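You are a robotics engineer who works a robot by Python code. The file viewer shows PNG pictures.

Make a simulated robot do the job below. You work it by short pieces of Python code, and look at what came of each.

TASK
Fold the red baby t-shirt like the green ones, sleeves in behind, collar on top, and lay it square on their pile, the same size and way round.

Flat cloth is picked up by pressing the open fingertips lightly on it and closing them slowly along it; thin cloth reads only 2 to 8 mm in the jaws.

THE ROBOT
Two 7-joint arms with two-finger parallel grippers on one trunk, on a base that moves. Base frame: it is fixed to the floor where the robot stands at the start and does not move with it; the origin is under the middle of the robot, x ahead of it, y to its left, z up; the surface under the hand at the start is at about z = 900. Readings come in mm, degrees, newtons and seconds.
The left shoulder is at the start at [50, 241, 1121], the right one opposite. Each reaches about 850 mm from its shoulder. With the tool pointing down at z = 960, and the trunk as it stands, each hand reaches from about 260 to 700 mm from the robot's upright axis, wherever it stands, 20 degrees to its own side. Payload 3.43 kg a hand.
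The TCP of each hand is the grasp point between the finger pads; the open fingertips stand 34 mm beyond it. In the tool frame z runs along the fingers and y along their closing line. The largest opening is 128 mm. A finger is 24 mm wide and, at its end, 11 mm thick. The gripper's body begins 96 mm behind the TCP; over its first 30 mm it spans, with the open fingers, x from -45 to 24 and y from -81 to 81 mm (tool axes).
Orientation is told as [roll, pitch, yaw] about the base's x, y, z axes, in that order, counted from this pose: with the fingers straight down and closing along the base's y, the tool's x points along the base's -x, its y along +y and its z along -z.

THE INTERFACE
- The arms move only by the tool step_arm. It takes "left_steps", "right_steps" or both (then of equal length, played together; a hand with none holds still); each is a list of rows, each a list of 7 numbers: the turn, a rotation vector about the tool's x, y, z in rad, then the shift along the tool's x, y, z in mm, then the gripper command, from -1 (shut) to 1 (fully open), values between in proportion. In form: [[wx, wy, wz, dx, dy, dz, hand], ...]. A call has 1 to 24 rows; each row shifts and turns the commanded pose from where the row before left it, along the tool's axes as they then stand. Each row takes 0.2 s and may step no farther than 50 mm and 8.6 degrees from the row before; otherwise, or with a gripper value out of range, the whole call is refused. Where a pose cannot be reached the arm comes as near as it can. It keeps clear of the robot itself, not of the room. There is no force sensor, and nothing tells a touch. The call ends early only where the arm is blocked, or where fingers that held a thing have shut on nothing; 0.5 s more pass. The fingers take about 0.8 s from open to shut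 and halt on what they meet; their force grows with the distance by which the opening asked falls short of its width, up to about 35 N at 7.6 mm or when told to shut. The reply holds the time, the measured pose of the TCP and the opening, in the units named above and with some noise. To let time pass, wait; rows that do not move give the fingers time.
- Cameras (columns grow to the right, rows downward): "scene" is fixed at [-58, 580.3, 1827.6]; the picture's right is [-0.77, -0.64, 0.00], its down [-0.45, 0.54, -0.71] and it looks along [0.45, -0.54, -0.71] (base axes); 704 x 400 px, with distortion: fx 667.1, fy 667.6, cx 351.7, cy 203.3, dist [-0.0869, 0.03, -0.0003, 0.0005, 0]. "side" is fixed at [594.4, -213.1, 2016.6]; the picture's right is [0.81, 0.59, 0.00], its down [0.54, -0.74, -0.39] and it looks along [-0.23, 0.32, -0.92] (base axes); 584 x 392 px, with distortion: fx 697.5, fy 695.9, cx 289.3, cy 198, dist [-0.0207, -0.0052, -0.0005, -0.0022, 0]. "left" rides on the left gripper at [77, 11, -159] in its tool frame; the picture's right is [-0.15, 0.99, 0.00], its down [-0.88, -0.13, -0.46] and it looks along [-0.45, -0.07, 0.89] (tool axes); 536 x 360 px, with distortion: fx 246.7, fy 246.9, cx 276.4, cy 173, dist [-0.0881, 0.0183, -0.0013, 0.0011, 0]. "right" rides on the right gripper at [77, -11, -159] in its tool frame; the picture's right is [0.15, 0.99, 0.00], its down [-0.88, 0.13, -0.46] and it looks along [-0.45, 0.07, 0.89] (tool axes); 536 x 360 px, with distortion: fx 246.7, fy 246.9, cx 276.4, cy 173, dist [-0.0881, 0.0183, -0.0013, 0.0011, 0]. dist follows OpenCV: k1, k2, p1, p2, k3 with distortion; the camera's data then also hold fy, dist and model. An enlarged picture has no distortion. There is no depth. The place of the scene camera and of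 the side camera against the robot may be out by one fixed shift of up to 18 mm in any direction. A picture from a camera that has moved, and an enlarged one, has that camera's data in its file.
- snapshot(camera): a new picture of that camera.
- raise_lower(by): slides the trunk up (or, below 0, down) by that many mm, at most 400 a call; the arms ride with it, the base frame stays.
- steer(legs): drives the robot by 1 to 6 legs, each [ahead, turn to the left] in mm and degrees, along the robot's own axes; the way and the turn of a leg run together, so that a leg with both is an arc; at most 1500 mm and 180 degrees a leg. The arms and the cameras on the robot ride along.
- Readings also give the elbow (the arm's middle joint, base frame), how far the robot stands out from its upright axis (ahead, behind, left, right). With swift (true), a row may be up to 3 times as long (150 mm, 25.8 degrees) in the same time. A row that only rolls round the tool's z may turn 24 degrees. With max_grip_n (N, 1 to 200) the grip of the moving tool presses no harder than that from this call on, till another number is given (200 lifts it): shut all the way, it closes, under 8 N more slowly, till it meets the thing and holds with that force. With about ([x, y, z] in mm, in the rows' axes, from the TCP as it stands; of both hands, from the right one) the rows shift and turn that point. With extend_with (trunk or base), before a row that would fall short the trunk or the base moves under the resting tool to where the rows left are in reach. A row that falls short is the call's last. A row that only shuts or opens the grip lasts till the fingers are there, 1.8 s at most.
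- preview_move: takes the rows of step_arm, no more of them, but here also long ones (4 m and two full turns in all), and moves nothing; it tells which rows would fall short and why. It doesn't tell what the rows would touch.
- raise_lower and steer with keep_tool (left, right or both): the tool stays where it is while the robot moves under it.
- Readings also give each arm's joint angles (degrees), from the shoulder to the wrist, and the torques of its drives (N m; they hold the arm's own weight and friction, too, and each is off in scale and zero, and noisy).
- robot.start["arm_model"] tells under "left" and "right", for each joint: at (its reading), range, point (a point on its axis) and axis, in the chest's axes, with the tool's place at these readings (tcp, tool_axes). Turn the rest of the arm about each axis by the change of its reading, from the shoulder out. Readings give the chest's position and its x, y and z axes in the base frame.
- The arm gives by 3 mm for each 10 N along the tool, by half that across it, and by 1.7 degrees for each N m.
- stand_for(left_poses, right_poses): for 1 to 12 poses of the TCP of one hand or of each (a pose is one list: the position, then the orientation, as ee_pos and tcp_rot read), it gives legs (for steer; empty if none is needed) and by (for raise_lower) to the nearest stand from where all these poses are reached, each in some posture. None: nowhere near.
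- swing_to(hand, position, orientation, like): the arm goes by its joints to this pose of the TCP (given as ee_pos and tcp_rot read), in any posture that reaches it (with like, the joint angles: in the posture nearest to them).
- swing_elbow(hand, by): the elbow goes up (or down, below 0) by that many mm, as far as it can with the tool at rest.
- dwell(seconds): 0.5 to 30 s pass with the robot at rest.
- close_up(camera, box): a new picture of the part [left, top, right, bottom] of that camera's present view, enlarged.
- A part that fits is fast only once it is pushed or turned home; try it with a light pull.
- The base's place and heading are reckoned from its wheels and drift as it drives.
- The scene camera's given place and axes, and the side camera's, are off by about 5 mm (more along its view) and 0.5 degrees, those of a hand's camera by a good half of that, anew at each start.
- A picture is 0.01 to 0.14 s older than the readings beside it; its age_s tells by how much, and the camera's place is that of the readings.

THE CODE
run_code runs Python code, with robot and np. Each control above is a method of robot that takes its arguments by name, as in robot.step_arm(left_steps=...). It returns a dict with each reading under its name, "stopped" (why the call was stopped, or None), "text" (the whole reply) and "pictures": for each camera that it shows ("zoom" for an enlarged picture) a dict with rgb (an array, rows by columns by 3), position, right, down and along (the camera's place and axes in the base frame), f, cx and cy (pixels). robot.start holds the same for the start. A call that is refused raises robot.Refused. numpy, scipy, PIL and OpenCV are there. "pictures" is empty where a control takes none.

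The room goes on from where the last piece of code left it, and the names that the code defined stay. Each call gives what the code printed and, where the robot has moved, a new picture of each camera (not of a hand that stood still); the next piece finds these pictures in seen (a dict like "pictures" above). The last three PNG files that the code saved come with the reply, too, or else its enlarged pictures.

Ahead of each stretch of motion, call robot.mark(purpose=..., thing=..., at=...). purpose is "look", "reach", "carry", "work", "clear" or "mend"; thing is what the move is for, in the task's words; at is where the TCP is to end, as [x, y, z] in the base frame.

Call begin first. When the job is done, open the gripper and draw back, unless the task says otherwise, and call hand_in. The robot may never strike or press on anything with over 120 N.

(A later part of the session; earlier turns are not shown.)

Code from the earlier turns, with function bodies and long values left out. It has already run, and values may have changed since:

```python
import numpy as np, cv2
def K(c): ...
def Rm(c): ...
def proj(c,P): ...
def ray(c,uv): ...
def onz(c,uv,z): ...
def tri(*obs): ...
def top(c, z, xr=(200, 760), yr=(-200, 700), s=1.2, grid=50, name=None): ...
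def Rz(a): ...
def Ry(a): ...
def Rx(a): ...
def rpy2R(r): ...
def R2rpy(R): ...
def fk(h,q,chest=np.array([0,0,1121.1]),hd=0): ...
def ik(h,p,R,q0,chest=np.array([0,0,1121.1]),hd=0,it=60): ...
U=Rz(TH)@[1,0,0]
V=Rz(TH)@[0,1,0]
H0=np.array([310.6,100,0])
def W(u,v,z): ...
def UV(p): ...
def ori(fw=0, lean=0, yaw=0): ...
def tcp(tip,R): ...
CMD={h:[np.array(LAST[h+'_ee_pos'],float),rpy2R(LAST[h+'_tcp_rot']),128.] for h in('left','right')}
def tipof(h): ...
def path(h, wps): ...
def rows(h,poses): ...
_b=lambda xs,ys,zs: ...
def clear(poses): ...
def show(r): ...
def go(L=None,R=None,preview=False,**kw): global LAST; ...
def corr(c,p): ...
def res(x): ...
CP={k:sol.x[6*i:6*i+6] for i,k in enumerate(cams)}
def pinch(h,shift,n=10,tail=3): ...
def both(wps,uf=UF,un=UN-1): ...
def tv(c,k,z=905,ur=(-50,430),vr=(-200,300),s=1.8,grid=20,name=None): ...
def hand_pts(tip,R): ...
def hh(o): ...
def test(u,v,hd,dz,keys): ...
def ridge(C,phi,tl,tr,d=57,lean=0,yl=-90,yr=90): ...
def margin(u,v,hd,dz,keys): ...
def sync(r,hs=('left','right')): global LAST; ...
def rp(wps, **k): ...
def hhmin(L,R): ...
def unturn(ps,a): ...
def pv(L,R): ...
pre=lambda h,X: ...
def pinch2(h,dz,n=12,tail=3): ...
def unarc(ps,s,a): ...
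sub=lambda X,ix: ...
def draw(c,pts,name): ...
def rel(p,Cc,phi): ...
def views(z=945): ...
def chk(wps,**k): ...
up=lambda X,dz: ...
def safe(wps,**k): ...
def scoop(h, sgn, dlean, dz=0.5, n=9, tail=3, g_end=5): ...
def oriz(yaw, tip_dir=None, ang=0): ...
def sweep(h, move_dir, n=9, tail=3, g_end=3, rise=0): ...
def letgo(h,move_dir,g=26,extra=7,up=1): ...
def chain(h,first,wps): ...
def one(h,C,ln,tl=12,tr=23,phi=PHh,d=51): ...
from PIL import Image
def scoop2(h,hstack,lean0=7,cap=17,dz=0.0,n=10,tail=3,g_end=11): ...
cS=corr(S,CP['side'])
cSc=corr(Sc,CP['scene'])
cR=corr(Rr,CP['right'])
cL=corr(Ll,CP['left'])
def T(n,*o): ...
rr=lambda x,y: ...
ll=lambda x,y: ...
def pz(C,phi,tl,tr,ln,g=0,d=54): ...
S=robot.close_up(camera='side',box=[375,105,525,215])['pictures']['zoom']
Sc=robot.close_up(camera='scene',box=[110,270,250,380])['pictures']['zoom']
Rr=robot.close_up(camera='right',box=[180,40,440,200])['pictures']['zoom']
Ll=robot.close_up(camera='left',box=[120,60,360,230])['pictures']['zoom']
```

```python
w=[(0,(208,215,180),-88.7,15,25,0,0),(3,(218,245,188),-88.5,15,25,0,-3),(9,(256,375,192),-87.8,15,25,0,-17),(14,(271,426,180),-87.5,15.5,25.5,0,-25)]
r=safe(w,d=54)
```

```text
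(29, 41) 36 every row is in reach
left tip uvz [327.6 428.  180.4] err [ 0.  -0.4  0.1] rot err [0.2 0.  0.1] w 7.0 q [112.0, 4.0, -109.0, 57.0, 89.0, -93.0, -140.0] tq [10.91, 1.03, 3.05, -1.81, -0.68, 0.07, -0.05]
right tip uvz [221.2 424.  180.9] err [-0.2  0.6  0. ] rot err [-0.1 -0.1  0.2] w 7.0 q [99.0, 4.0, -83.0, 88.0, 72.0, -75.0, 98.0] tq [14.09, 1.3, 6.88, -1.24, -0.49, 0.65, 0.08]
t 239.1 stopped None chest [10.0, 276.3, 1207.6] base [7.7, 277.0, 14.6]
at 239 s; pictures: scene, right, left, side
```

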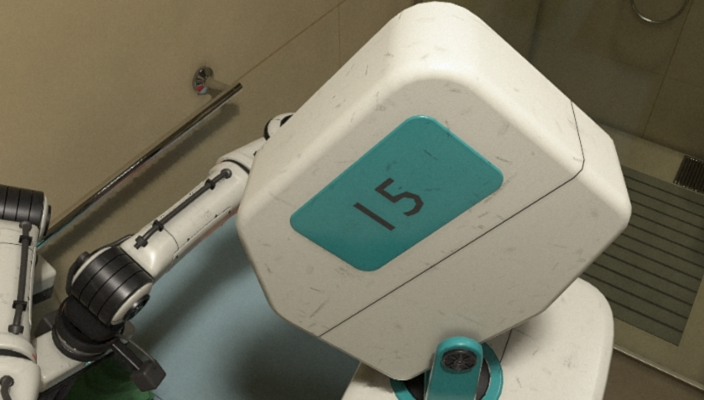

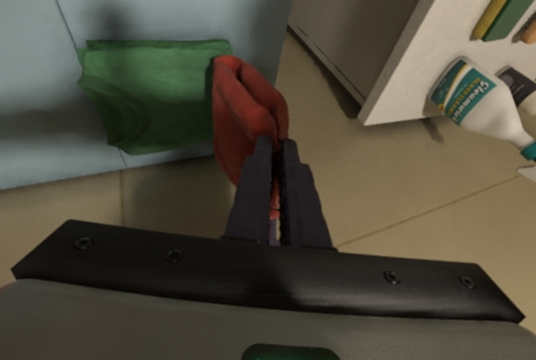

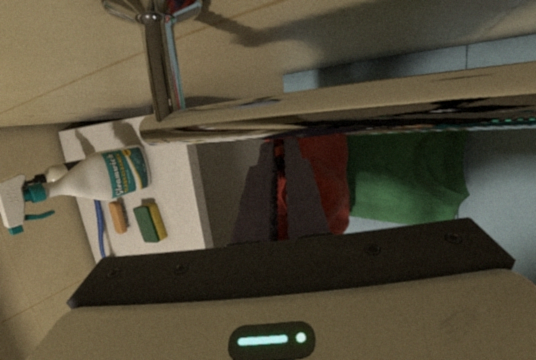

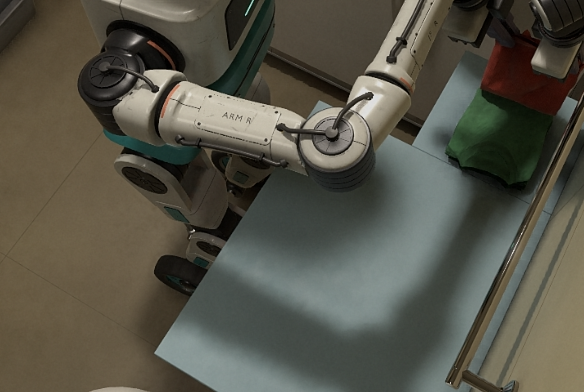

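```python
import time; time.sleep(1.5)
S=robot.close_up(camera='side',box=[440,20,584,150])['pictures']['zoom']
Rr=robot.close_up(camera='right',box=[70,20,330,200])['pictures']['zoom']
Ll=robot.close_up(camera='left',box=[250,90,490,250])['pictures']['zoom']
Image.fromarray(cv2.resize(S['rgb'],None,fx=1.5,fy=1.5,interpolation=cv2.INTER_CUBIC)).save('a.png')
Image.fromarray(np.vstack([cv2.resize(Rr['rgb'],None,fx=1.5,fy=1.5,interpolation=cv2.INTER_CUBIC),cv2.resize(Ll['rgb'],None,fx=1.5,fy=1.5,interpolation=cv2.INTER_CUBIC)])).save('c.png')
print(S['rgb'].shape,Rr['rgb'].shape,Ll['rgb'].shape)
```

```text
(391, 584, 3) (357, 536, 3) (357, 536, 3)
at 240 s; pictures: a.png, c.png
```

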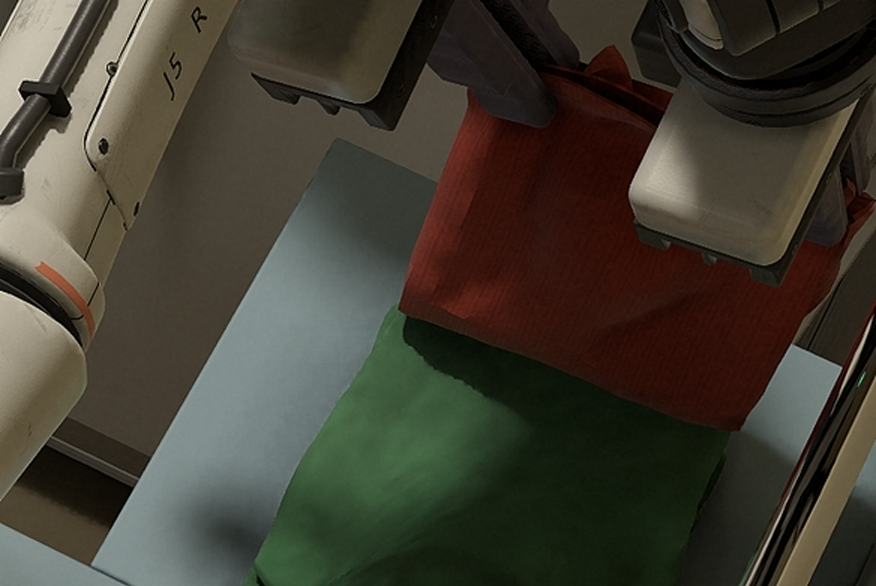

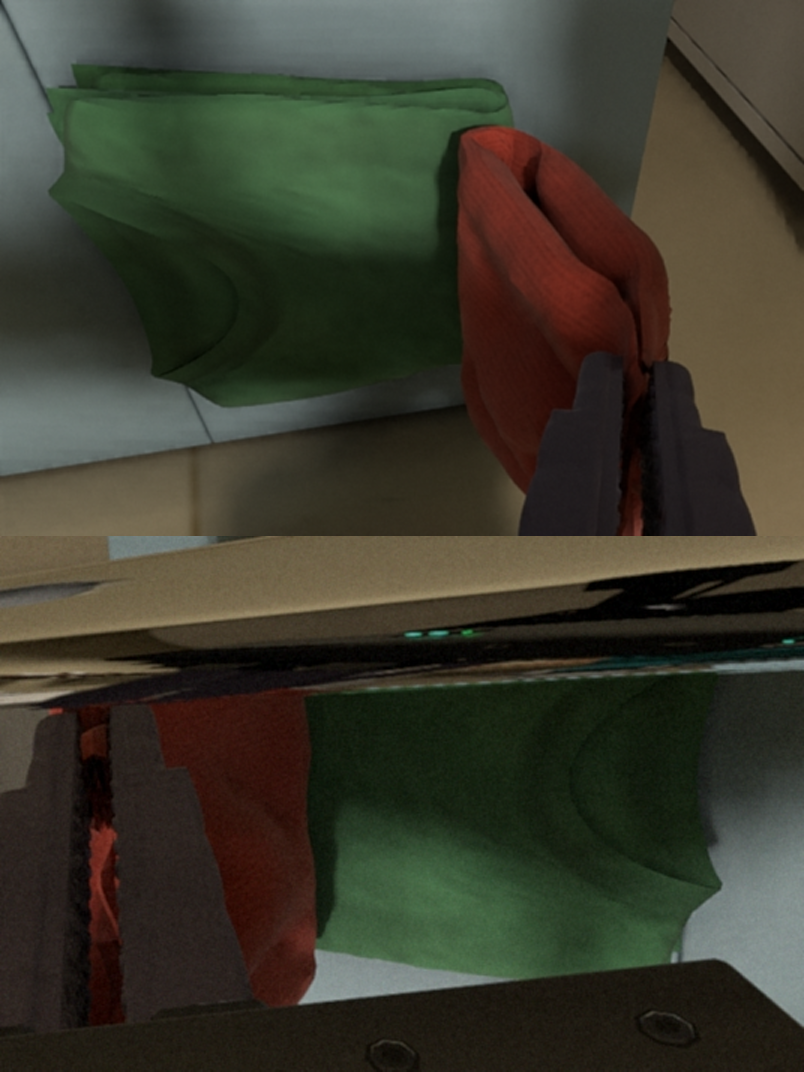

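```python
cS=corr(S,CP['side']);cR=corr(Rr,CP['right']);cL=corr(Ll,CP['left'])
rr=lambda x,y:(cR,(x/1.5,y/1.5)); ll=lambda x,y:(cL,(x/1.5,(y-536)/1.5)); ss=lambda x,y:(cS,(x/1.5,y/1.5))
T('near bottom S+R',ss(400,310),rr(466,133))
T('near bottom L+R',ll(302,1000),rr(466,133))
T('near bottom S+L',ss(400,310),ll(305,995))
for z in(45,50,55,60,70): print('far bottom at z',z,np.round(UV(onz(*ss(739,431),902+z)),1))
T('green near fold',ss(396,306),rr(500,108))
T('green near collar',ll(720,886),rr(50,190))
for n,o in (('fold near',rr(505,108)),('shoulder near',rr(68,102)),('shoulder far',rr(222,406)),('collar far',rr(152,375)),('collar near',rr(50,190))): print('R',n,np.round(UV(onz(*o,928)),1))
```

```text
near bottom S+R [209.7 403.5  49.2] [1.3 1.3]
near bottom L+R [202.1 402.8  62.3] [3.1 3.1]
near bottom S+L [207.7 401.3  60.6] [4.9 4.9]
far bottom at z 45 [347.7 423.7  45. ]
far bottom at z 50 [347.3 420.1  50. ]
far bottom at z 55 [346.8 416.5  55. ]
far bottom at z 60 [346.4 412.9  60. ]
far bottom at z 70 [345.5 405.6  70. ]
green near fold [208.  419.6  30.5] [0.8 0.8]
green near collar [245.6 258.9  16.1] [2.5 2.5]
R fold near [210.9 423.6  26. ]
R shoulder near [208.7 276.9  26. ]
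R shoulder far [360.7 282.2  26. ]
R collar far [334.  260.4  26. ]
R collar near [239.7 259.5  26. ]
at 240 s; pictures: none, as the robot has not moved
```

```python
w=[(0,(271,426,180),-87.5,15.5,25.5,0,-25),(3,(272,449,173),-87.5,15.5,25.5,0,-25),(6,(273,452,150),-87.5,15.5,25.5,0,-25),(9,(273,421,147),-87.5,15.5,25.5,0,-22),(12,(274,392,139),-87.5,16,26,0,-16),(15,(276,360,117),-87.5,18.5,28.5,0,-10)]
L,R=rp(w,d=54);print([clear([p])[0] for p in L])
if clear(L)[0]>=20: r=safe(w,d=54)
S=robot.close_up(camera='side',box=[440,40,584,200])['pictures']['zoom']
Rr=robot.close_up(camera='right',box=[110,20,390,210])['pictures']['zoom']
Ll=robot.close_up(camera='left',box=[170,70,450,260])['pictures']['zoom']
def sv3():
    Image.fromarray(cv2.resize(S['rgb'],None,fx=1.5,fy=1.5,interpolation=cv2.INTER_CUBIC)).save('a.png')
    Image.fromarray(np.vstack([cv2.resize(Rr['rgb'],None,fx=1.5,fy=1.5,interpolation=cv2.INTER_CUBIC),cv2.resize(Ll['rgb'],None,fx=1.5,fy=1.5,interpolation=cv2.INTER_CUBIC)])).save('c.png')
sv3()
```

```text
[29, 28, 28, 29, 29, 29, 30, 30, 30, 30, 30, 31, 32, 34, 31]
(28, 39) 33 every row is in reach
left tip uvz [332.5 361.9 117.1] err [-0.5 -0.5 -0.4] rot err [-0.1  0.1  0.2] w 7.0 q [106.0, 8.0, -105.0, 65.0, 89.0, -81.0, -130.0] tq [11.28, 0.14, 3.99, -1.8, -0.32, 0.16, -0.14]
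right tip uvz [227.1 358.  117.6] err [ 0.3  0.3 -0.5] rot err [0.  0.1 0.1] w 6.8 q [99.0, 6.0, -91.0, 93.0, 70.0, -82.0, 98.0] tq [14.55, 1.1, 7.11, -1.46, -0.42, 0.21, 0.01]
t 243.4 stopped None chest [10.1, 276.4, 1207.3] base [7.7, 277.0, 14.6]
at 243 s; pictures: scene, right, left, side, a.png, c.png
```

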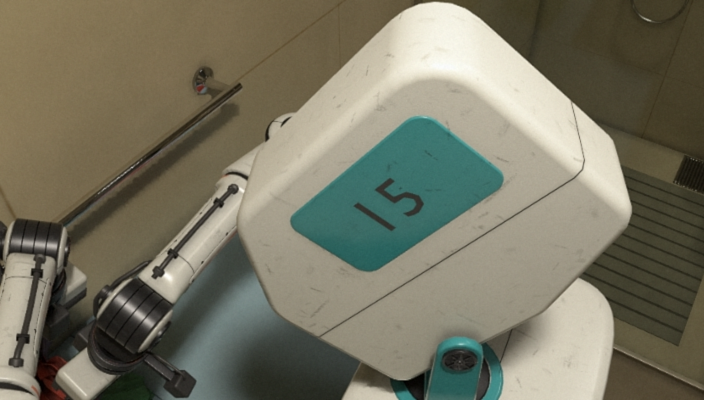

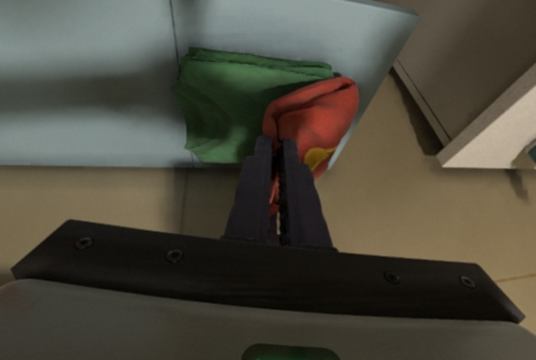

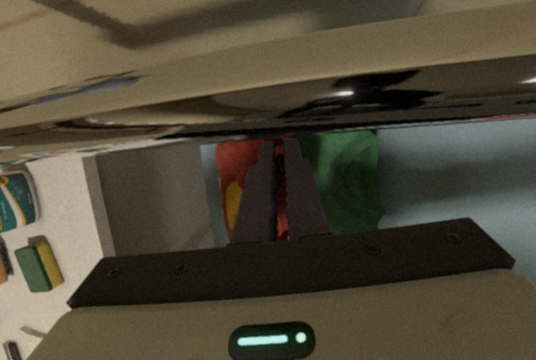

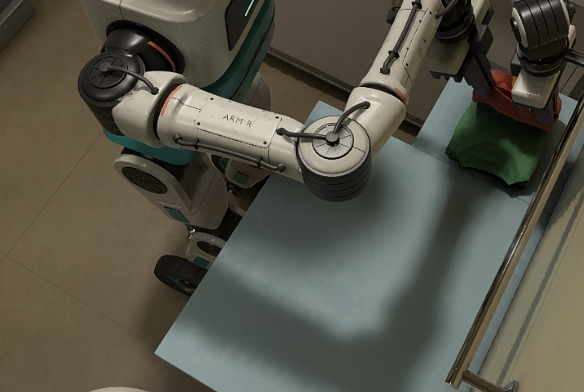

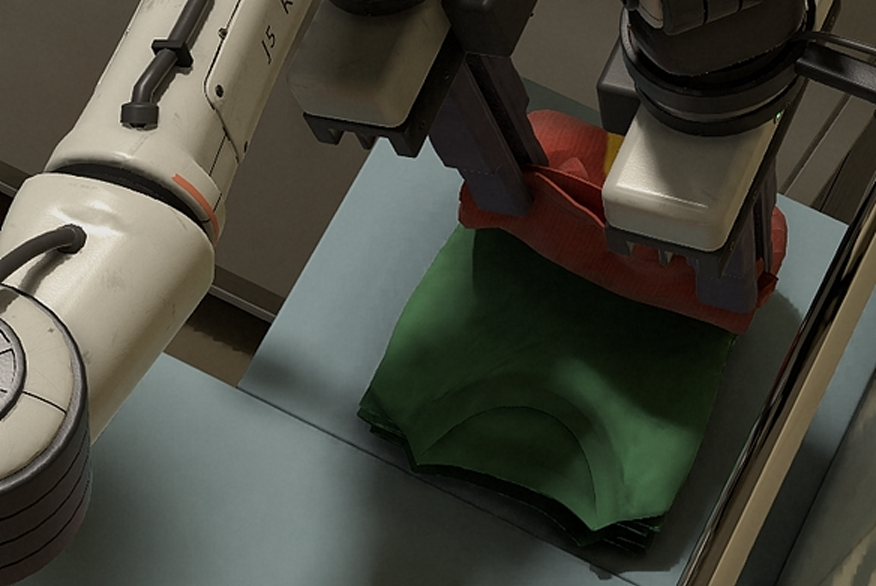

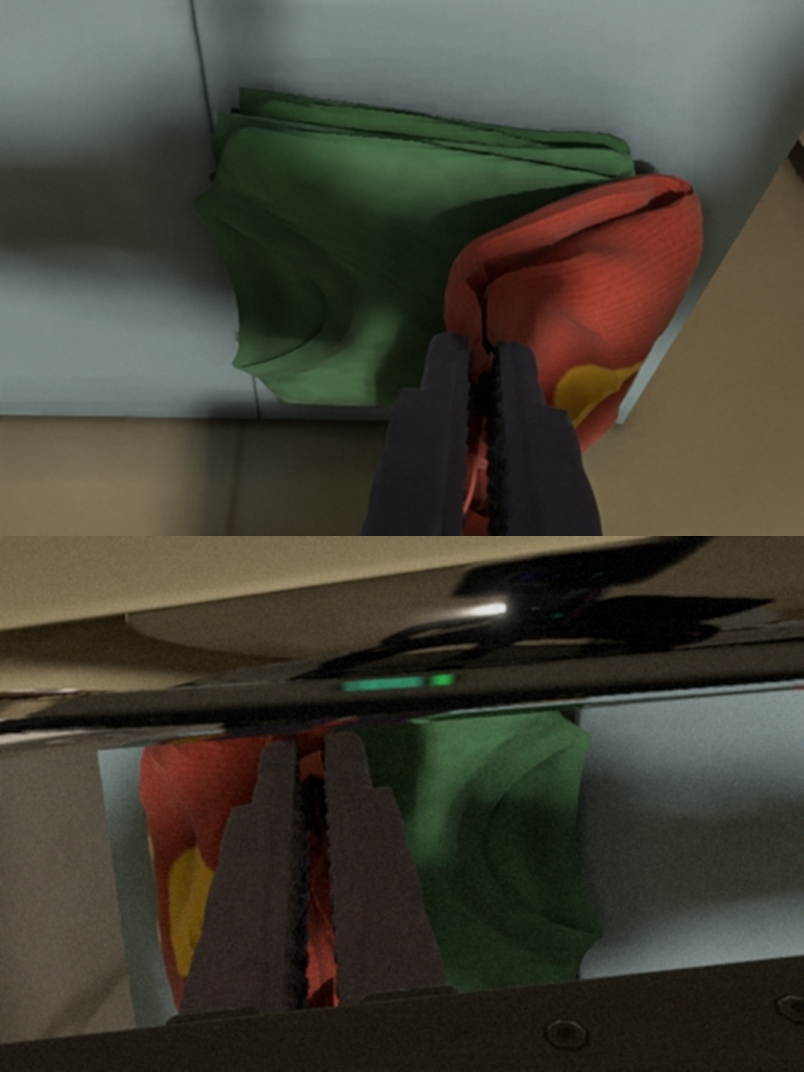

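```python
def cams():
    global cS,cR,cL
    cS=corr(S,CP['side']);cR=corr(Rr,CP['right']);cL=corr(Ll,CP['left'])
cams()
def Z_(n,o,zs): print(n,[list(np.round(UV(onz(*o,902+z)),1)) for z in zs])
Z_('red near fold R',rr(692,188),(15,25,35))
Z_('red near fold S',ss(533,113),(25,35,45))
Z_('red far fold S',ss(786,225),(25,35,45))
Z_('red far fold L',ll(143,755),(25,35,45))
Z_('green near fold R',rr(634,168),(20,26))
T('green collar near',ss(413,463),rr(195,205));T('green collar far',ss(593,530),rr(234,364));T('green collar far',ss(593,530),ll(590,735))
T('green sh near',ss(370,392),rr(232,130));T('green sh far',ss(668,514),rr(285,402))
w=[(0,(276,360,117),-87.5,18.5,28.5,0,-10),(3,(277,346,106),-87.5,27,37,0,-10),(6,(280,330,84),-87.5,32.5,42.5,0,-11),(9,(283,318,58),-87.5,33,43,0,-14)]
L,R=rp(w,d=54);print([clear([p])[0] for p in L],hhmin(L,R),pv(L,R))
```

```text
red near fold R [[np.float64(221.4), np.float64(458.5), np.float64(15.0)], [np.float64(214.9), np.float64(452.3), np.float64(25.0)], [np.float64(208.3), np.float64(446.1), np.float64(35.0)]]
red near fold S [[np.float64(213.2), np.float64(468.7), np.float64(25.0)], [np.float64(213.5), np.float64(461.2), np.float64(35.0)], [np.float64(213.9), np.float64(453.7), np.float64(45.0)]]
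red far fold S [[np.float64(347.8), np.float64(471.4), np.float64(25.0)], [np.float64(346.9), np.float64(463.9), np.float64(35.0)], [np.float64(346.0), np.float64(456.3), np.float64(45.0)]]
red far fold L [[np.float64(340.7), np.float64(468.6), np.float64(25.0)], [np.float64(340.9), np.float64(463.4), np.float64(35.0)], [np.float64(341.2), np.float64(458.3), np.float64(45.0)]]
green near fold R [[np.float64(211.8), np.float64(427.1), np.float64(20.0)], [np.float64(208.0), np.float64(424.2), np.float64(26.0)]]
green collar near [242.8 259.1  24.3] [0.3 0.3]
green collar far [329.1 264.2  31.5] [1.8 1.8]
green collar far [331.7 266.4  30.4] [1.5 1.5]
green sh near [208.1 278.5  30.2] [2. 2.]
green sh far [355.7 286.8  34.5] [2.6 2.6]
[34, 32, 30, 29, 27, 25, 22, 22, 23] 21 every row is in reach
at 244 s; pictures: scene, side
```

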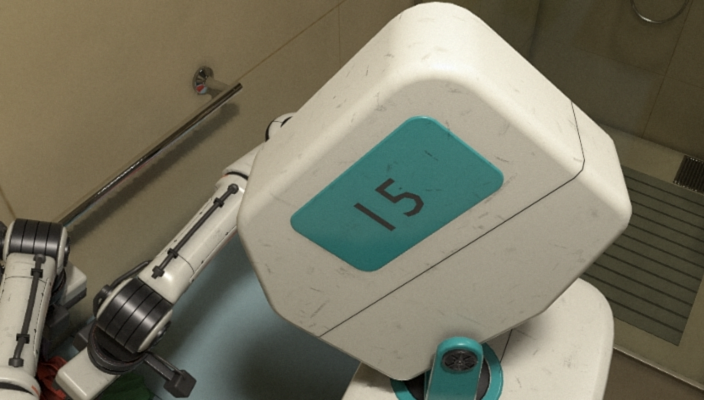

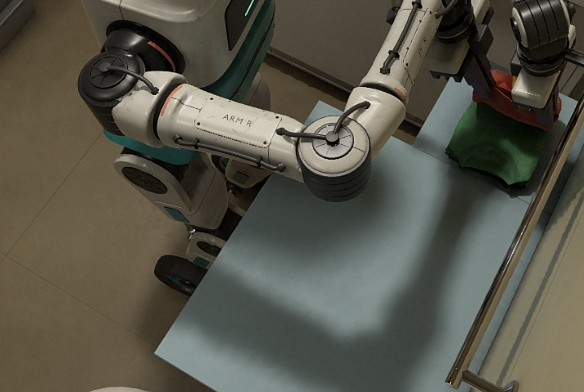

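```python
w=[(0,(276,360,117),-87.5,18.5,28.5,0,-10),(3,(277,345,106),-87.5,27,37,0,-10),(6,(279,329,84),-87.5,32.5,42.5,0,-11),(10,(281,315,60),-87.5,33,43,0,-14)]
L,R=rp(w,d=54)
if clear(L)[0]>=20: r=safe(w,d=54)
S=robot.close_up(camera='side',box=[440,40,584,200])['pictures']['zoom']
Rr=robot.close_up(camera='right',box=[150,30,430,220])['pictures']['zoom']
Ll=robot.close_up(camera='left',box=[120,70,400,260])['pictures']['zoom']
sv3();cams()
```

```text
(23, 60) 21 every row is in reach
left tip uvz [339.6 316.9  61.8] err [-0.8 -0.5  0.2] rot err [ 0.1 -0.1  0.1] w 7.0 q [103.0, 3.0, -114.0, 77.0, 71.0, -71.0, -109.0] tq [10.92, 0.41, 4.19, -1.36, -0.72, 0.02, -0.02]
right tip uvz [233.8 312.4  62.5] err [-0.1  0.1 -0.1] rot err [-0.1 -0.1  0.1] w 7.0 q [95.0, 13.0, -104.0, 111.0, 44.0, -80.0, 119.0] tq [13.46, -0.03, 6.29, -1.2, -0.6, 0.01, -0.07]
t 246.3 stopped None chest [9.9, 276.3, 1208.0] base [7.7, 277.0, 14.6]
at 246 s; pictures: scene, right, left, side, a.png, c.png
```

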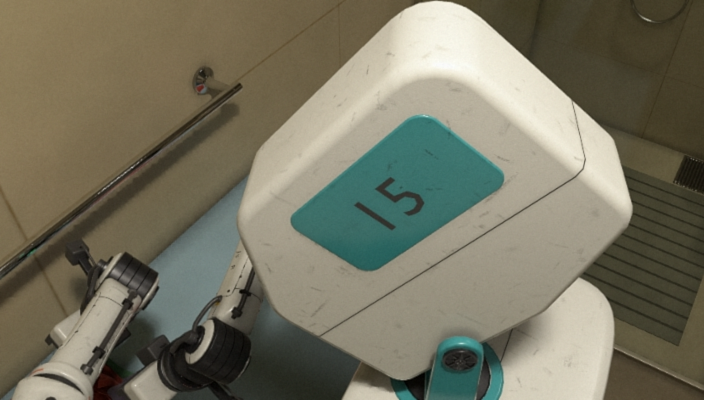

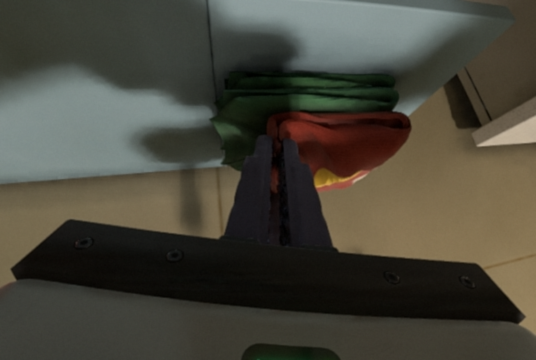

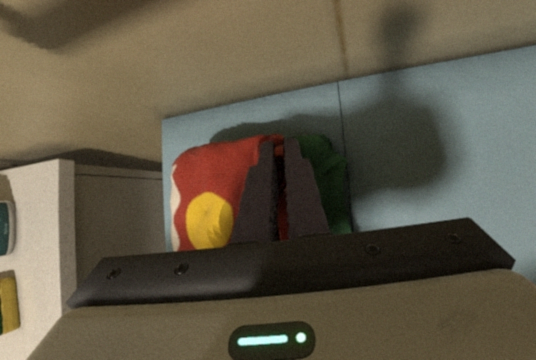

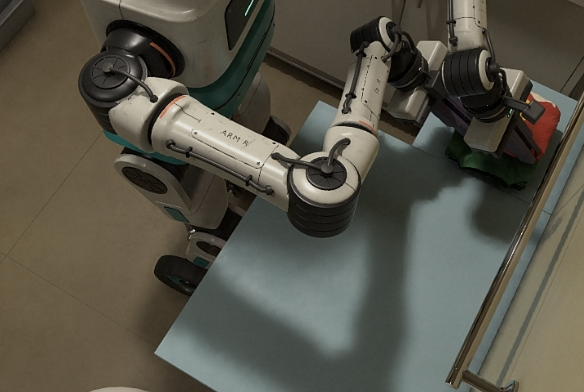

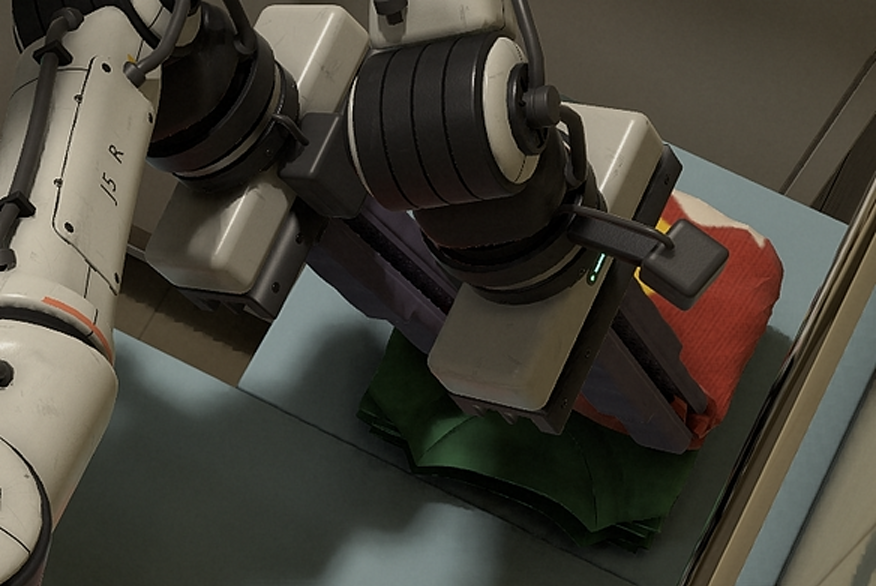

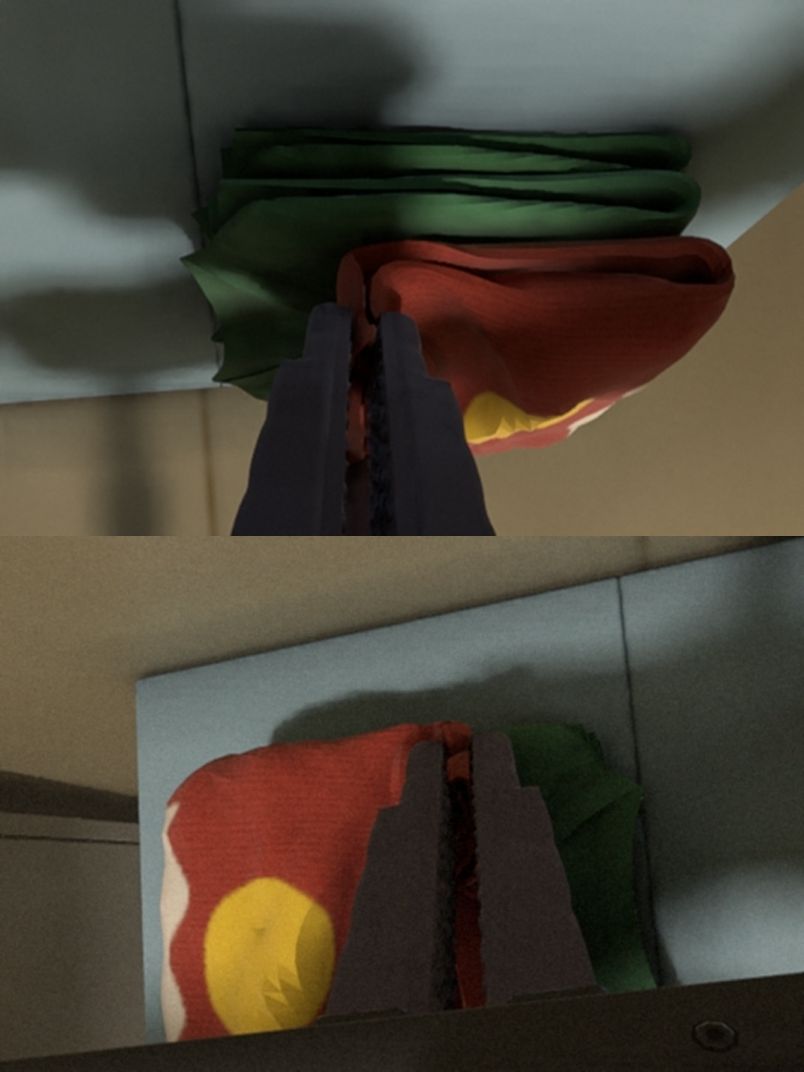

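```python
def Z_(n,o,zs): print(n,[np.round(UV(onz(*o,902+z)),1).tolist() for z in zs])
def U_(n,o,us):
    c,uv=o;d=ray(c,uv);out=[]
    for u in us:
        t=(u-(c['position']-H0)@U)/(d@U);out.append(np.round(UV(c['position']+t*d),1).tolist())
    print(n,out)
U_('red fold near R',rr(733,270),(205,211,217,223))
U_('red fold near bottom R',rr(690,238),(205,211,217,223))
U_('red near bottom mid R',rr(540,243),(205,211,217,223))
U_('red near bottom front R',rr(400,241),(205,211,217,223))
U_('red near top R',rr(710,284),(205,211,217,223))
U_('green fold near R',rr(700,195),(205,211,217))
U_('green top near R',rr(540,207),(205,211,217))
U_('green2 fold near R',rr(691,150),(205,211,217))
U_('green2 bottom R',rr(540,131),(200,205,211,217))
T('red white tip',ss(762,243),ll(178,803))
T('red far fold corner',ss(782,265),ll(180,785))
T('red far clamp corner',ss(712,428),ll(425,724))
T('red far mid',ss(752,345),ll(300,742))
T('green collar far',ss(593,530),ll(640,788))
T('green sh far',ss(668,514),ll(580,724))
Z_('fold edge L',ll(163,900),(40,45,50));Z_('fold edge L',ll(163,1030),(40,45,50))
Z_('far edge S',ss(775,300),(40,45,50));Z_('far edge S',ss(735,385),(40,45,50))
Z_('side table corner L',ll(137,680),(-1,));Z_('seam L',ll(618,578),(-1,))
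```

```text
red fold near R [[205.0, 423.0, 57.0], [211.0, 428.8, 53.7], [217.0, 434.7, 50.3], [223.0, 440.5, 47.0]]
red fold near bottom R [[205.0, 412.2, 45.3], [211.0, 417.6, 41.5], [217.0, 423.1, 37.7], [223.0, 428.5, 33.8]]
red near bottom mid R [[205.0, 362.8, 45.1], [211.0, 366.3, 41.3], [217.0, 369.8, 37.5], [223.0, 373.3, 33.6]]
red near bottom front R [[205.0, 320.9, 42.8], [211.0, 322.8, 38.9], [217.0, 324.8, 35.0], [223.0, 326.7, 31.0]]
red near top R [[205.0, 413.5, 61.4], [211.0, 419.0, 58.2], [217.0, 424.5, 55.0], [223.0, 430.0, 51.8]]
green fold near R [[205.0, 421.0, 29.8], [211.0, 426.8, 25.3], [217.0, 432.5, 20.9]]
green top near R [[205.0, 365.8, 32.7], [211.0, 369.4, 28.4], [217.0, 373.1, 24.1]]
green2 fold near R [[205.0, 423.7, 12.3], [211.0, 429.5, 7.2], [217.0, 435.4, 2.1]]
green2 bottom R [[200.0, 369.4, 9.0], [205.0, 372.6, 4.5], [211.0, 376.5, -0.9], [217.0, 380.4, -6.3]]
red white tip [337.5 411.9  82.6] [1.4 1.4]
red far fold corner [348.8 418.5  69.6] [2.4 2.4]
red far clamp corner [357.2 329.7  55.9] [2. 2.]
red far mid [353.7 366.1  75.6] [1. 1.]
green collar far [331.1 265.3  33.1] [1.1 1.1]
green sh far [354.5 281.6  46.9] [1.3 1.3]
fold edge L [[308.0, 457.3, 40.0], [307.8, 452.7, 45.0], [307.7, 448.1, 50.0]]
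fold edge L [[255.7, 459.1, 40.0], [256.8, 454.4, 45.0], [257.8, 449.7, 50.0]]
far edge S [[357.3, 418.0, 40.0], [356.8, 414.4, 45.0], [356.3, 410.9, 50.0]]
far edge S [[357.9, 365.1, 40.0], [357.4, 361.8, 45.0], [356.9, 358.4, 50.0]]
side table corner L [[422.2, 508.1, -1.0]]
seam L [[420.7, 267.2, -1.0]]
at 246 s; pictures: none, as the robot has not moved
```

```python
w=[(0,(281,315,60),-87.5,33,43,0,-14),(5,(276,305.5,54),-87.5,31.5,41.5,0,-20)]
L,R=rp(w,d=54);print([clear([p])[0] for p in L])
if clear(L)[0]>=20: r=safe(w,d=54)
S=robot.close_up(camera='side',box=[440,40,584,200])['pictures']['zoom']
Rr=robot.close_up(camera='right',box=[150,30,430,220])['pictures']['zoom']
Ll=robot.close_up(camera='left',box=[120,70,400,260])['pictures']['zoom']
sv3();cams()
```

```text
[24, 24, 24, 24, 25]
(24, 71) 21 every row is in reach
left tip uvz [334.8 307.9  55.1] err [-0.5  0.4 -0.2] rot err [-0.2  0.  -0.2] w 7.0 q [102.0, -3.0, -114.0, 72.0, 72.0, -76.0, -111.0] tq [10.56, 0.45, 3.83, -1.52, -0.57, -0.05, -0.04]
right tip uvz [229.3 304.   56.2] err [ 0.5  1.3 -0.3] rot err [ 0.1 -0.2  0.3] w 7.0 q [92.0, 19.0, -104.0, 116.0, 39.0, -75.0, 122.0] tq [13.02, -0.51, 6.18, -0.67, -0.56, 0.03, -0.03]
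t 249.5 stopped None chest [10.1, 276.4, 1208.0] base [7.7, 276.9, 14.6]
at 250 s; pictures: scene, right, left, side, a.png, c.png
```

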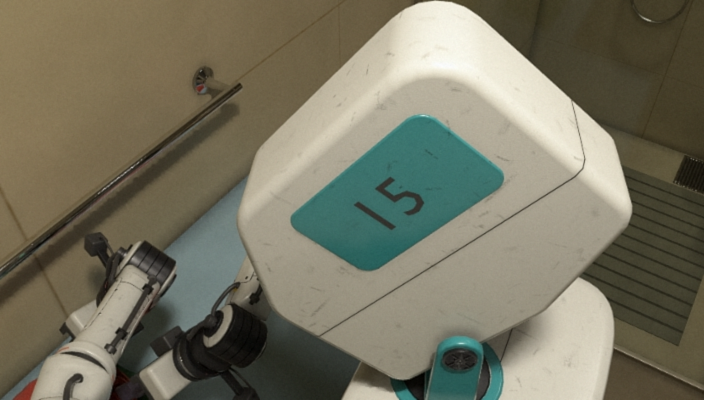

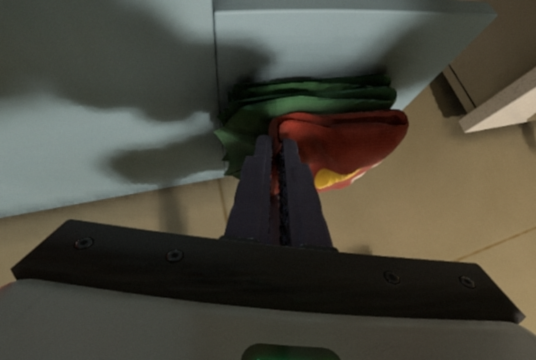

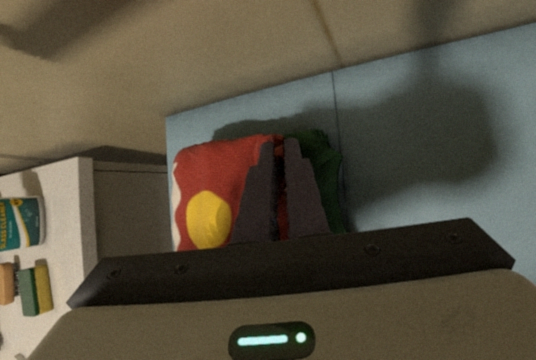

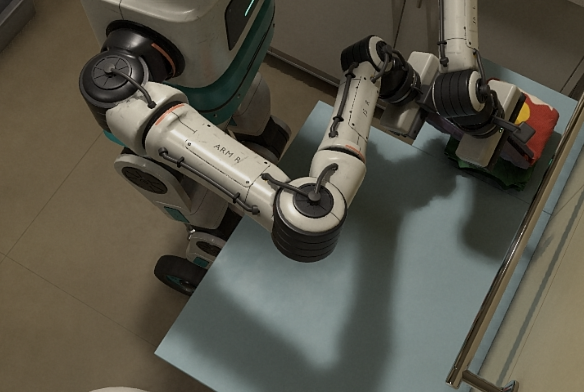

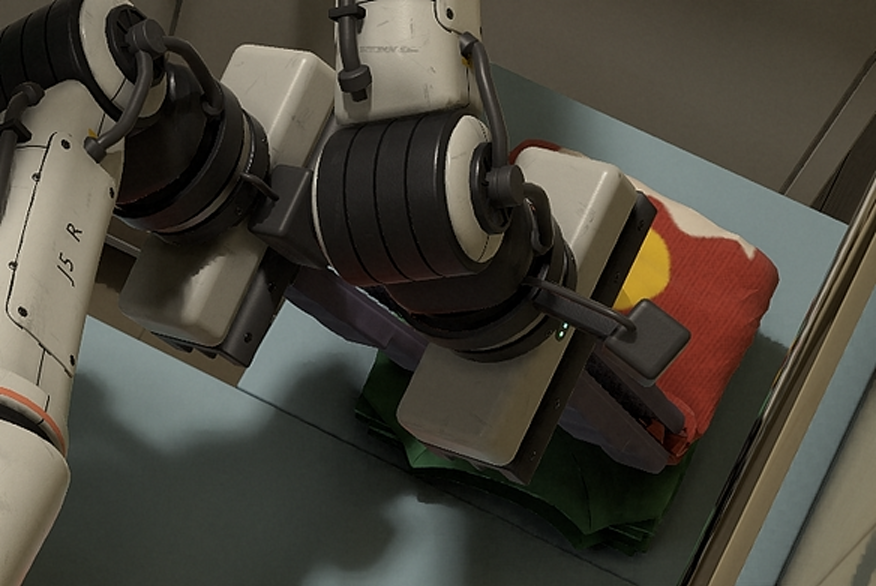

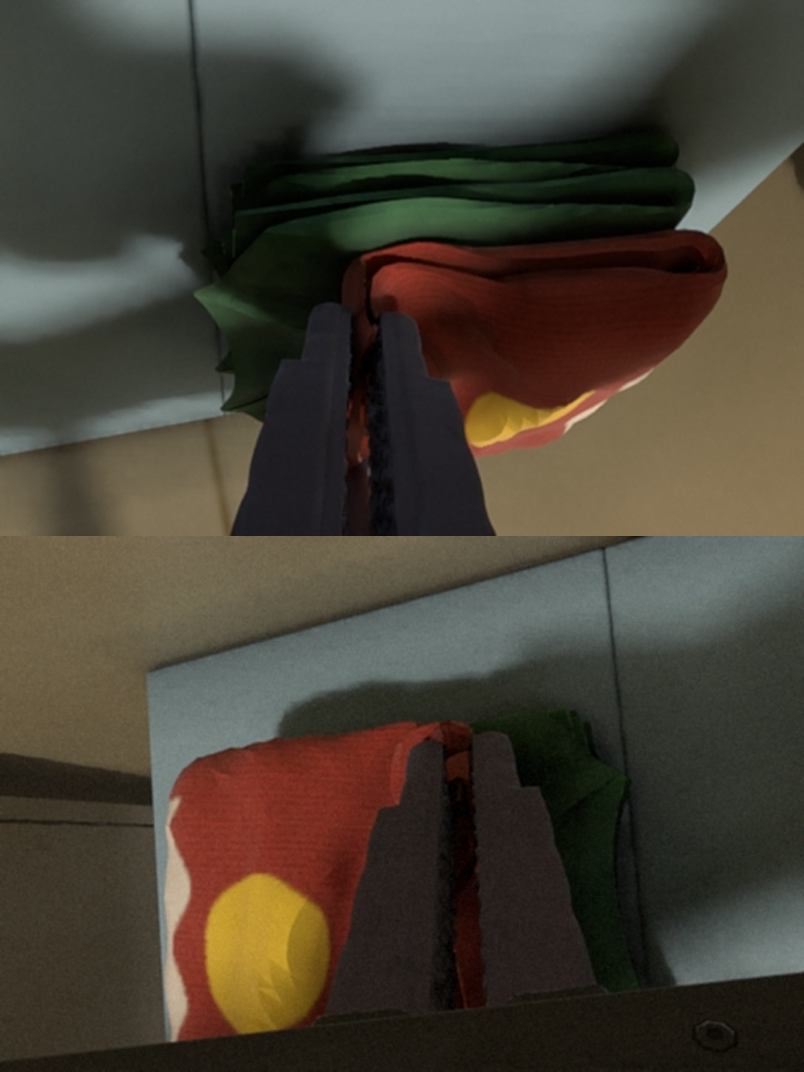

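```python
U_('red fold near R',rr(726,262),(211,217,223))
U_('red fold near bottom R',rr(685,230),(211,217,223))
U_('red near bottom mid R',rr(540,245),(211,217,223))
U_('red near bottom front R',rr(410,241),(211,217,223))
U_('green fold near R',rr(694,190),(205,211,217))
U_('green top near R',rr(540,205),(205,211,217))
T('red white tip',ss(752,255),ll(180,797))
T('red far fold corner',ss(778,275),ll(182,772))
T('red far clamp corner',ss(697,440),ll(420,722))
T('red near fold corner',ss(516,146),rr(722,272))
T('green collar far',ss(586,536),ll(630,780))
T('green collar near',ss(412,465),rr(194,294))
Z_('fold edge S',ss(640,180),(50,55,60,65));Z_('fold edge S',ss(720,227),(50,55,60,65))
Z_('fold edge L',ll(165,900),(50,55,60,65));Z_('fold edge L',ll(167,1030),(50,55,60,65))
Z_('fold edge R',rr(650,372),(50,55,60,65))
for h in('left','right'):
    p,Rm_,g=CMD[h];print(h,'z axis uvz',np.round([Rm_[:,2]@U,Rm_[:,2]@V,Rm_[2,2]],2),'y',np.round([Rm_[:,1]@U,Rm_[:,1]@V,Rm_[2,1]],2))
```

```text
red fold near R [[211.0, 425.6, 54.4], [217.0, 431.9, 51.4], [223.0, 438.3, 48.3]]
red fold near bottom R [[211.0, 416.3, 40.5], [217.0, 422.3, 36.9], [223.0, 428.3, 33.4]]
red near bottom mid R [[211.0, 363.1, 38.9], [217.0, 367.2, 35.2], [223.0, 371.2, 31.6]]
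red near bottom front R [[211.0, 321.8, 31.6], [217.0, 324.4, 27.7], [223.0, 326.9, 23.8]]
green fold near R [[205.0, 420.7, 29.6], [211.0, 427.2, 25.5], [217.0, 433.6, 21.3]]
green top near R [[205.0, 364.3, 28.4], [211.0, 368.6, 24.2], [217.0, 372.8, 20.1]]
red white tip [336.8 410.3  74.1] [1.3 1.3]
red far fold corner [349.  410.2  71. ] [1.7 1.7]
red far clamp corner [352.8 321.3  54. ] [1.3 1.3]
red near fold corner [214.3 424.7  55.9] [0.8 0.8]
green collar far [328.3 260.5  33.2] [0.2 0.2]
green collar near [242.7 258.2  21.6] [1.4 1.4]
fold edge S [[274.7, 440.6, 50.0], [274.5, 436.9, 55.0], [274.4, 433.2, 60.0], [274.3, 429.5, 65.0]]
fold edge S [[318.4, 435.4, 50.0], [318.1, 431.8, 55.0], [317.7, 428.1, 60.0], [317.4, 424.4, 65.0]]
fold edge L [[302.0, 446.5, 50.0], [302.0, 440.9, 55.0], [302.0, 435.3, 60.0], [302.1, 429.7, 65.0]]
fold edge L [[249.9, 448.9, 50.0], [251.3, 443.2, 55.0], [252.6, 437.6, 60.0], [253.9, 431.9, 65.0]]
fold edge R [[327.9, 474.6, 50.0], [311.9, 461.9, 55.0], [295.9, 449.2, 60.0], [280.0, 436.6, 65.0]]
left z axis uvz [ 0.51  0.31 -0.8 ] y [ 0.04 -0.94 -0.34]
right z axis uvz [ 0.65  0.28 -0.7 ] y [-0.04  0.94  0.34]
at 250 s; pictures: none, as the robot has not moved
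```

```python
w=[(0,(276,305.5,54),-87.5,31.5,41.5,7,-20),(1,(276,305.5,54),-87.5,31.5,41.5,16,-20),(2,(276,305,54.3),-87.5,31.5,41.5,25,-20),(3,(276,301,55.5),-87.5,31.5,41.5,36,-20),(4,(276,295,57.5),-87.5,31.5,41.5,48,-20),(5,(276,287,60),-87.5,31.5,41.5,58,-20),(7,(276,266,65),-87.5,31.5,41.5,60,-19),(9,(273,240,76),-87.5,31,41,60,-14),(12,(250,205,115),-88,27,37,66,-4),(16,(215,180,165),-89,18,28,70,4)]
L,R=rp(w,d=54);print([clear([p])[0] for p in L],hhmin(L,R),pv(L,R))
for a in R[:10]:
    p,Rm_,g=a;y=Rm_[:,1]*np.sign(Rm_[:,1]@V);t=p+34*Rm_[:,2];print(np.round(UV(t-y*g/2),0),np.round(UV(t+y*g/2),0))
if clear(L)[0]>=20:
    robot.mark(purpose='clear',thing='folded red t-shirt',at=list(np.round(L[-1][0],0)))
    r=safe(w,d=54)
S=robot.close_up(camera='side',box=[430,60,584,210])['pictures']['zoom']
Image.fromarray(cv2.resize(S['rgb'],None,fx=1.5,fy=1.5,interpolation=cv2.INTER_CUBIC)).save('a.png')
```

```text
[25, 25, 24, 24, 23, 23, 24, 23, 23, 29, 43, 58, 70, 82, 89, 94] 22 every row is in reach
[229. 295.  54.] [228. 310.  59.]
[229. 290.  52.] [228. 314.  61.]
[229. 281.  52.] [228. 315.  64.]
[230. 270.  52.] [228. 315.  68.]
[230. 257.  52.] [228. 311.  72.]
[230. 247.  55.] [227. 302.  75.]
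[230. 235.  58.] [227. 291.  77.]
[229. 222.  63.] [227. 279.  81.]
[227. 208.  71.] [224. 266.  86.]
[222. 194.  83.] [219. 255.  95.]
(23, 75) 22 every row is in reach
left tip uvz [272.  180.7 165.8] err [-0.1 -0.3  0.3] rot err [-0.1 -0.2 -0.1] w 69.7 q [107.0, -4.0, -92.0, 66.0, 93.0, -82.0, -115.0] tq [10.44, 1.11, 4.13, -1.37, -0.37, 0.21, -0.01]
right tip uvz [165.9 180.4 166.4] err [-0.1  1.3  0.2] rot err [-0.  -0.2 -0.1] w 70.0 q [113.0, 26.0, -93.0, 121.0, 85.0, -95.0, 100.0] tq [11.1, -0.16, 5.45, -3.28, -0.53, 0.06, 0.02]
t 262.4 stopped None chest [10.1, 276.3, 1207.6] base [7.7, 276.9, 14.6]
at 262 s; pictures: scene, right, left, side, a.png
```

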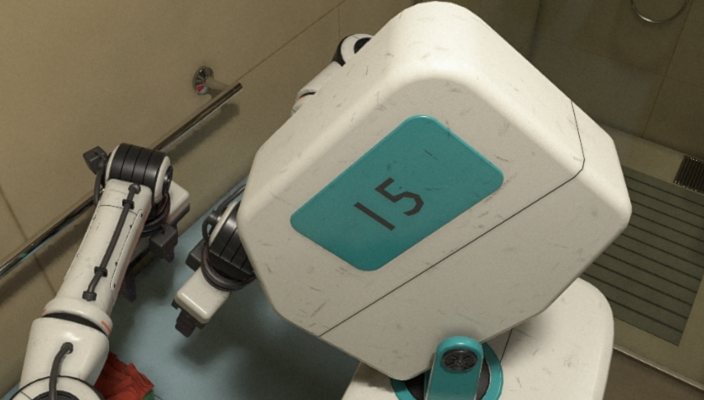

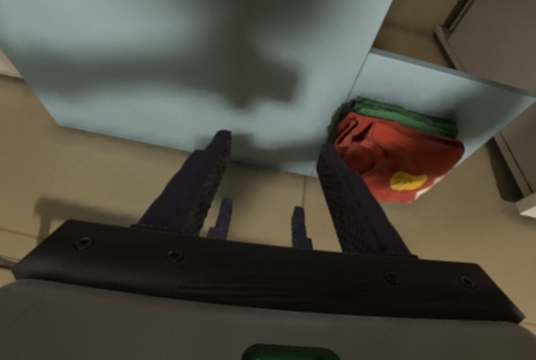

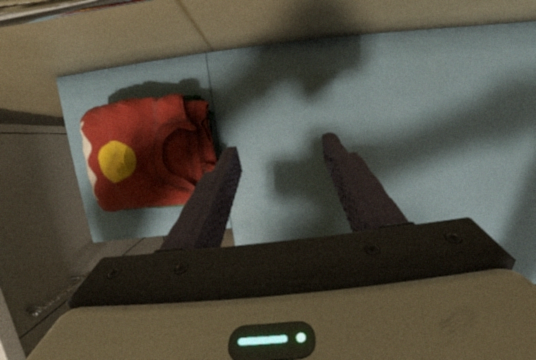

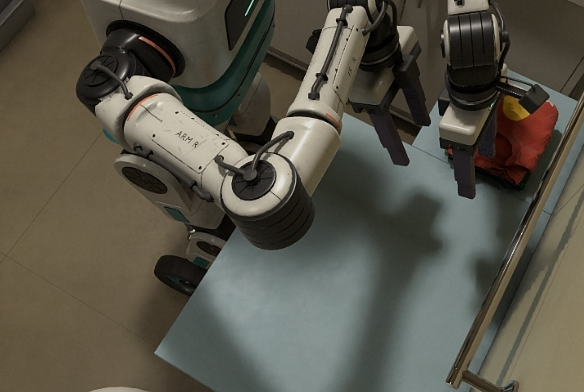

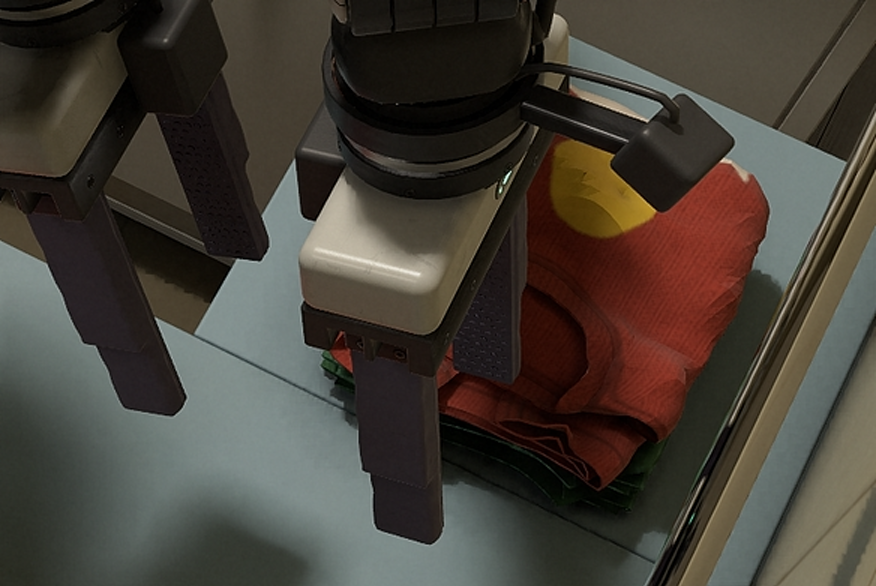

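```python
S=robot.close_up(camera='side',box=[450,75,584,205])['pictures']['zoom']
Rr=robot.close_up(camera='right',box=[310,80,490,215])['pictures']['zoom']
Ll=robot.close_up(camera='left',box=[60,80,250,225])['pictures']['zoom']
Sc=robot.close_up(camera='scene',box=[70,335,185,400])['pictures']['zoom']
sv3();cams();cSc=corr(Sc,CP['scene'])
Image.fromarray(Sc['rgb']).save('b.png')
```

```text
at 262 s; pictures: a.png, c.png, b.png
```

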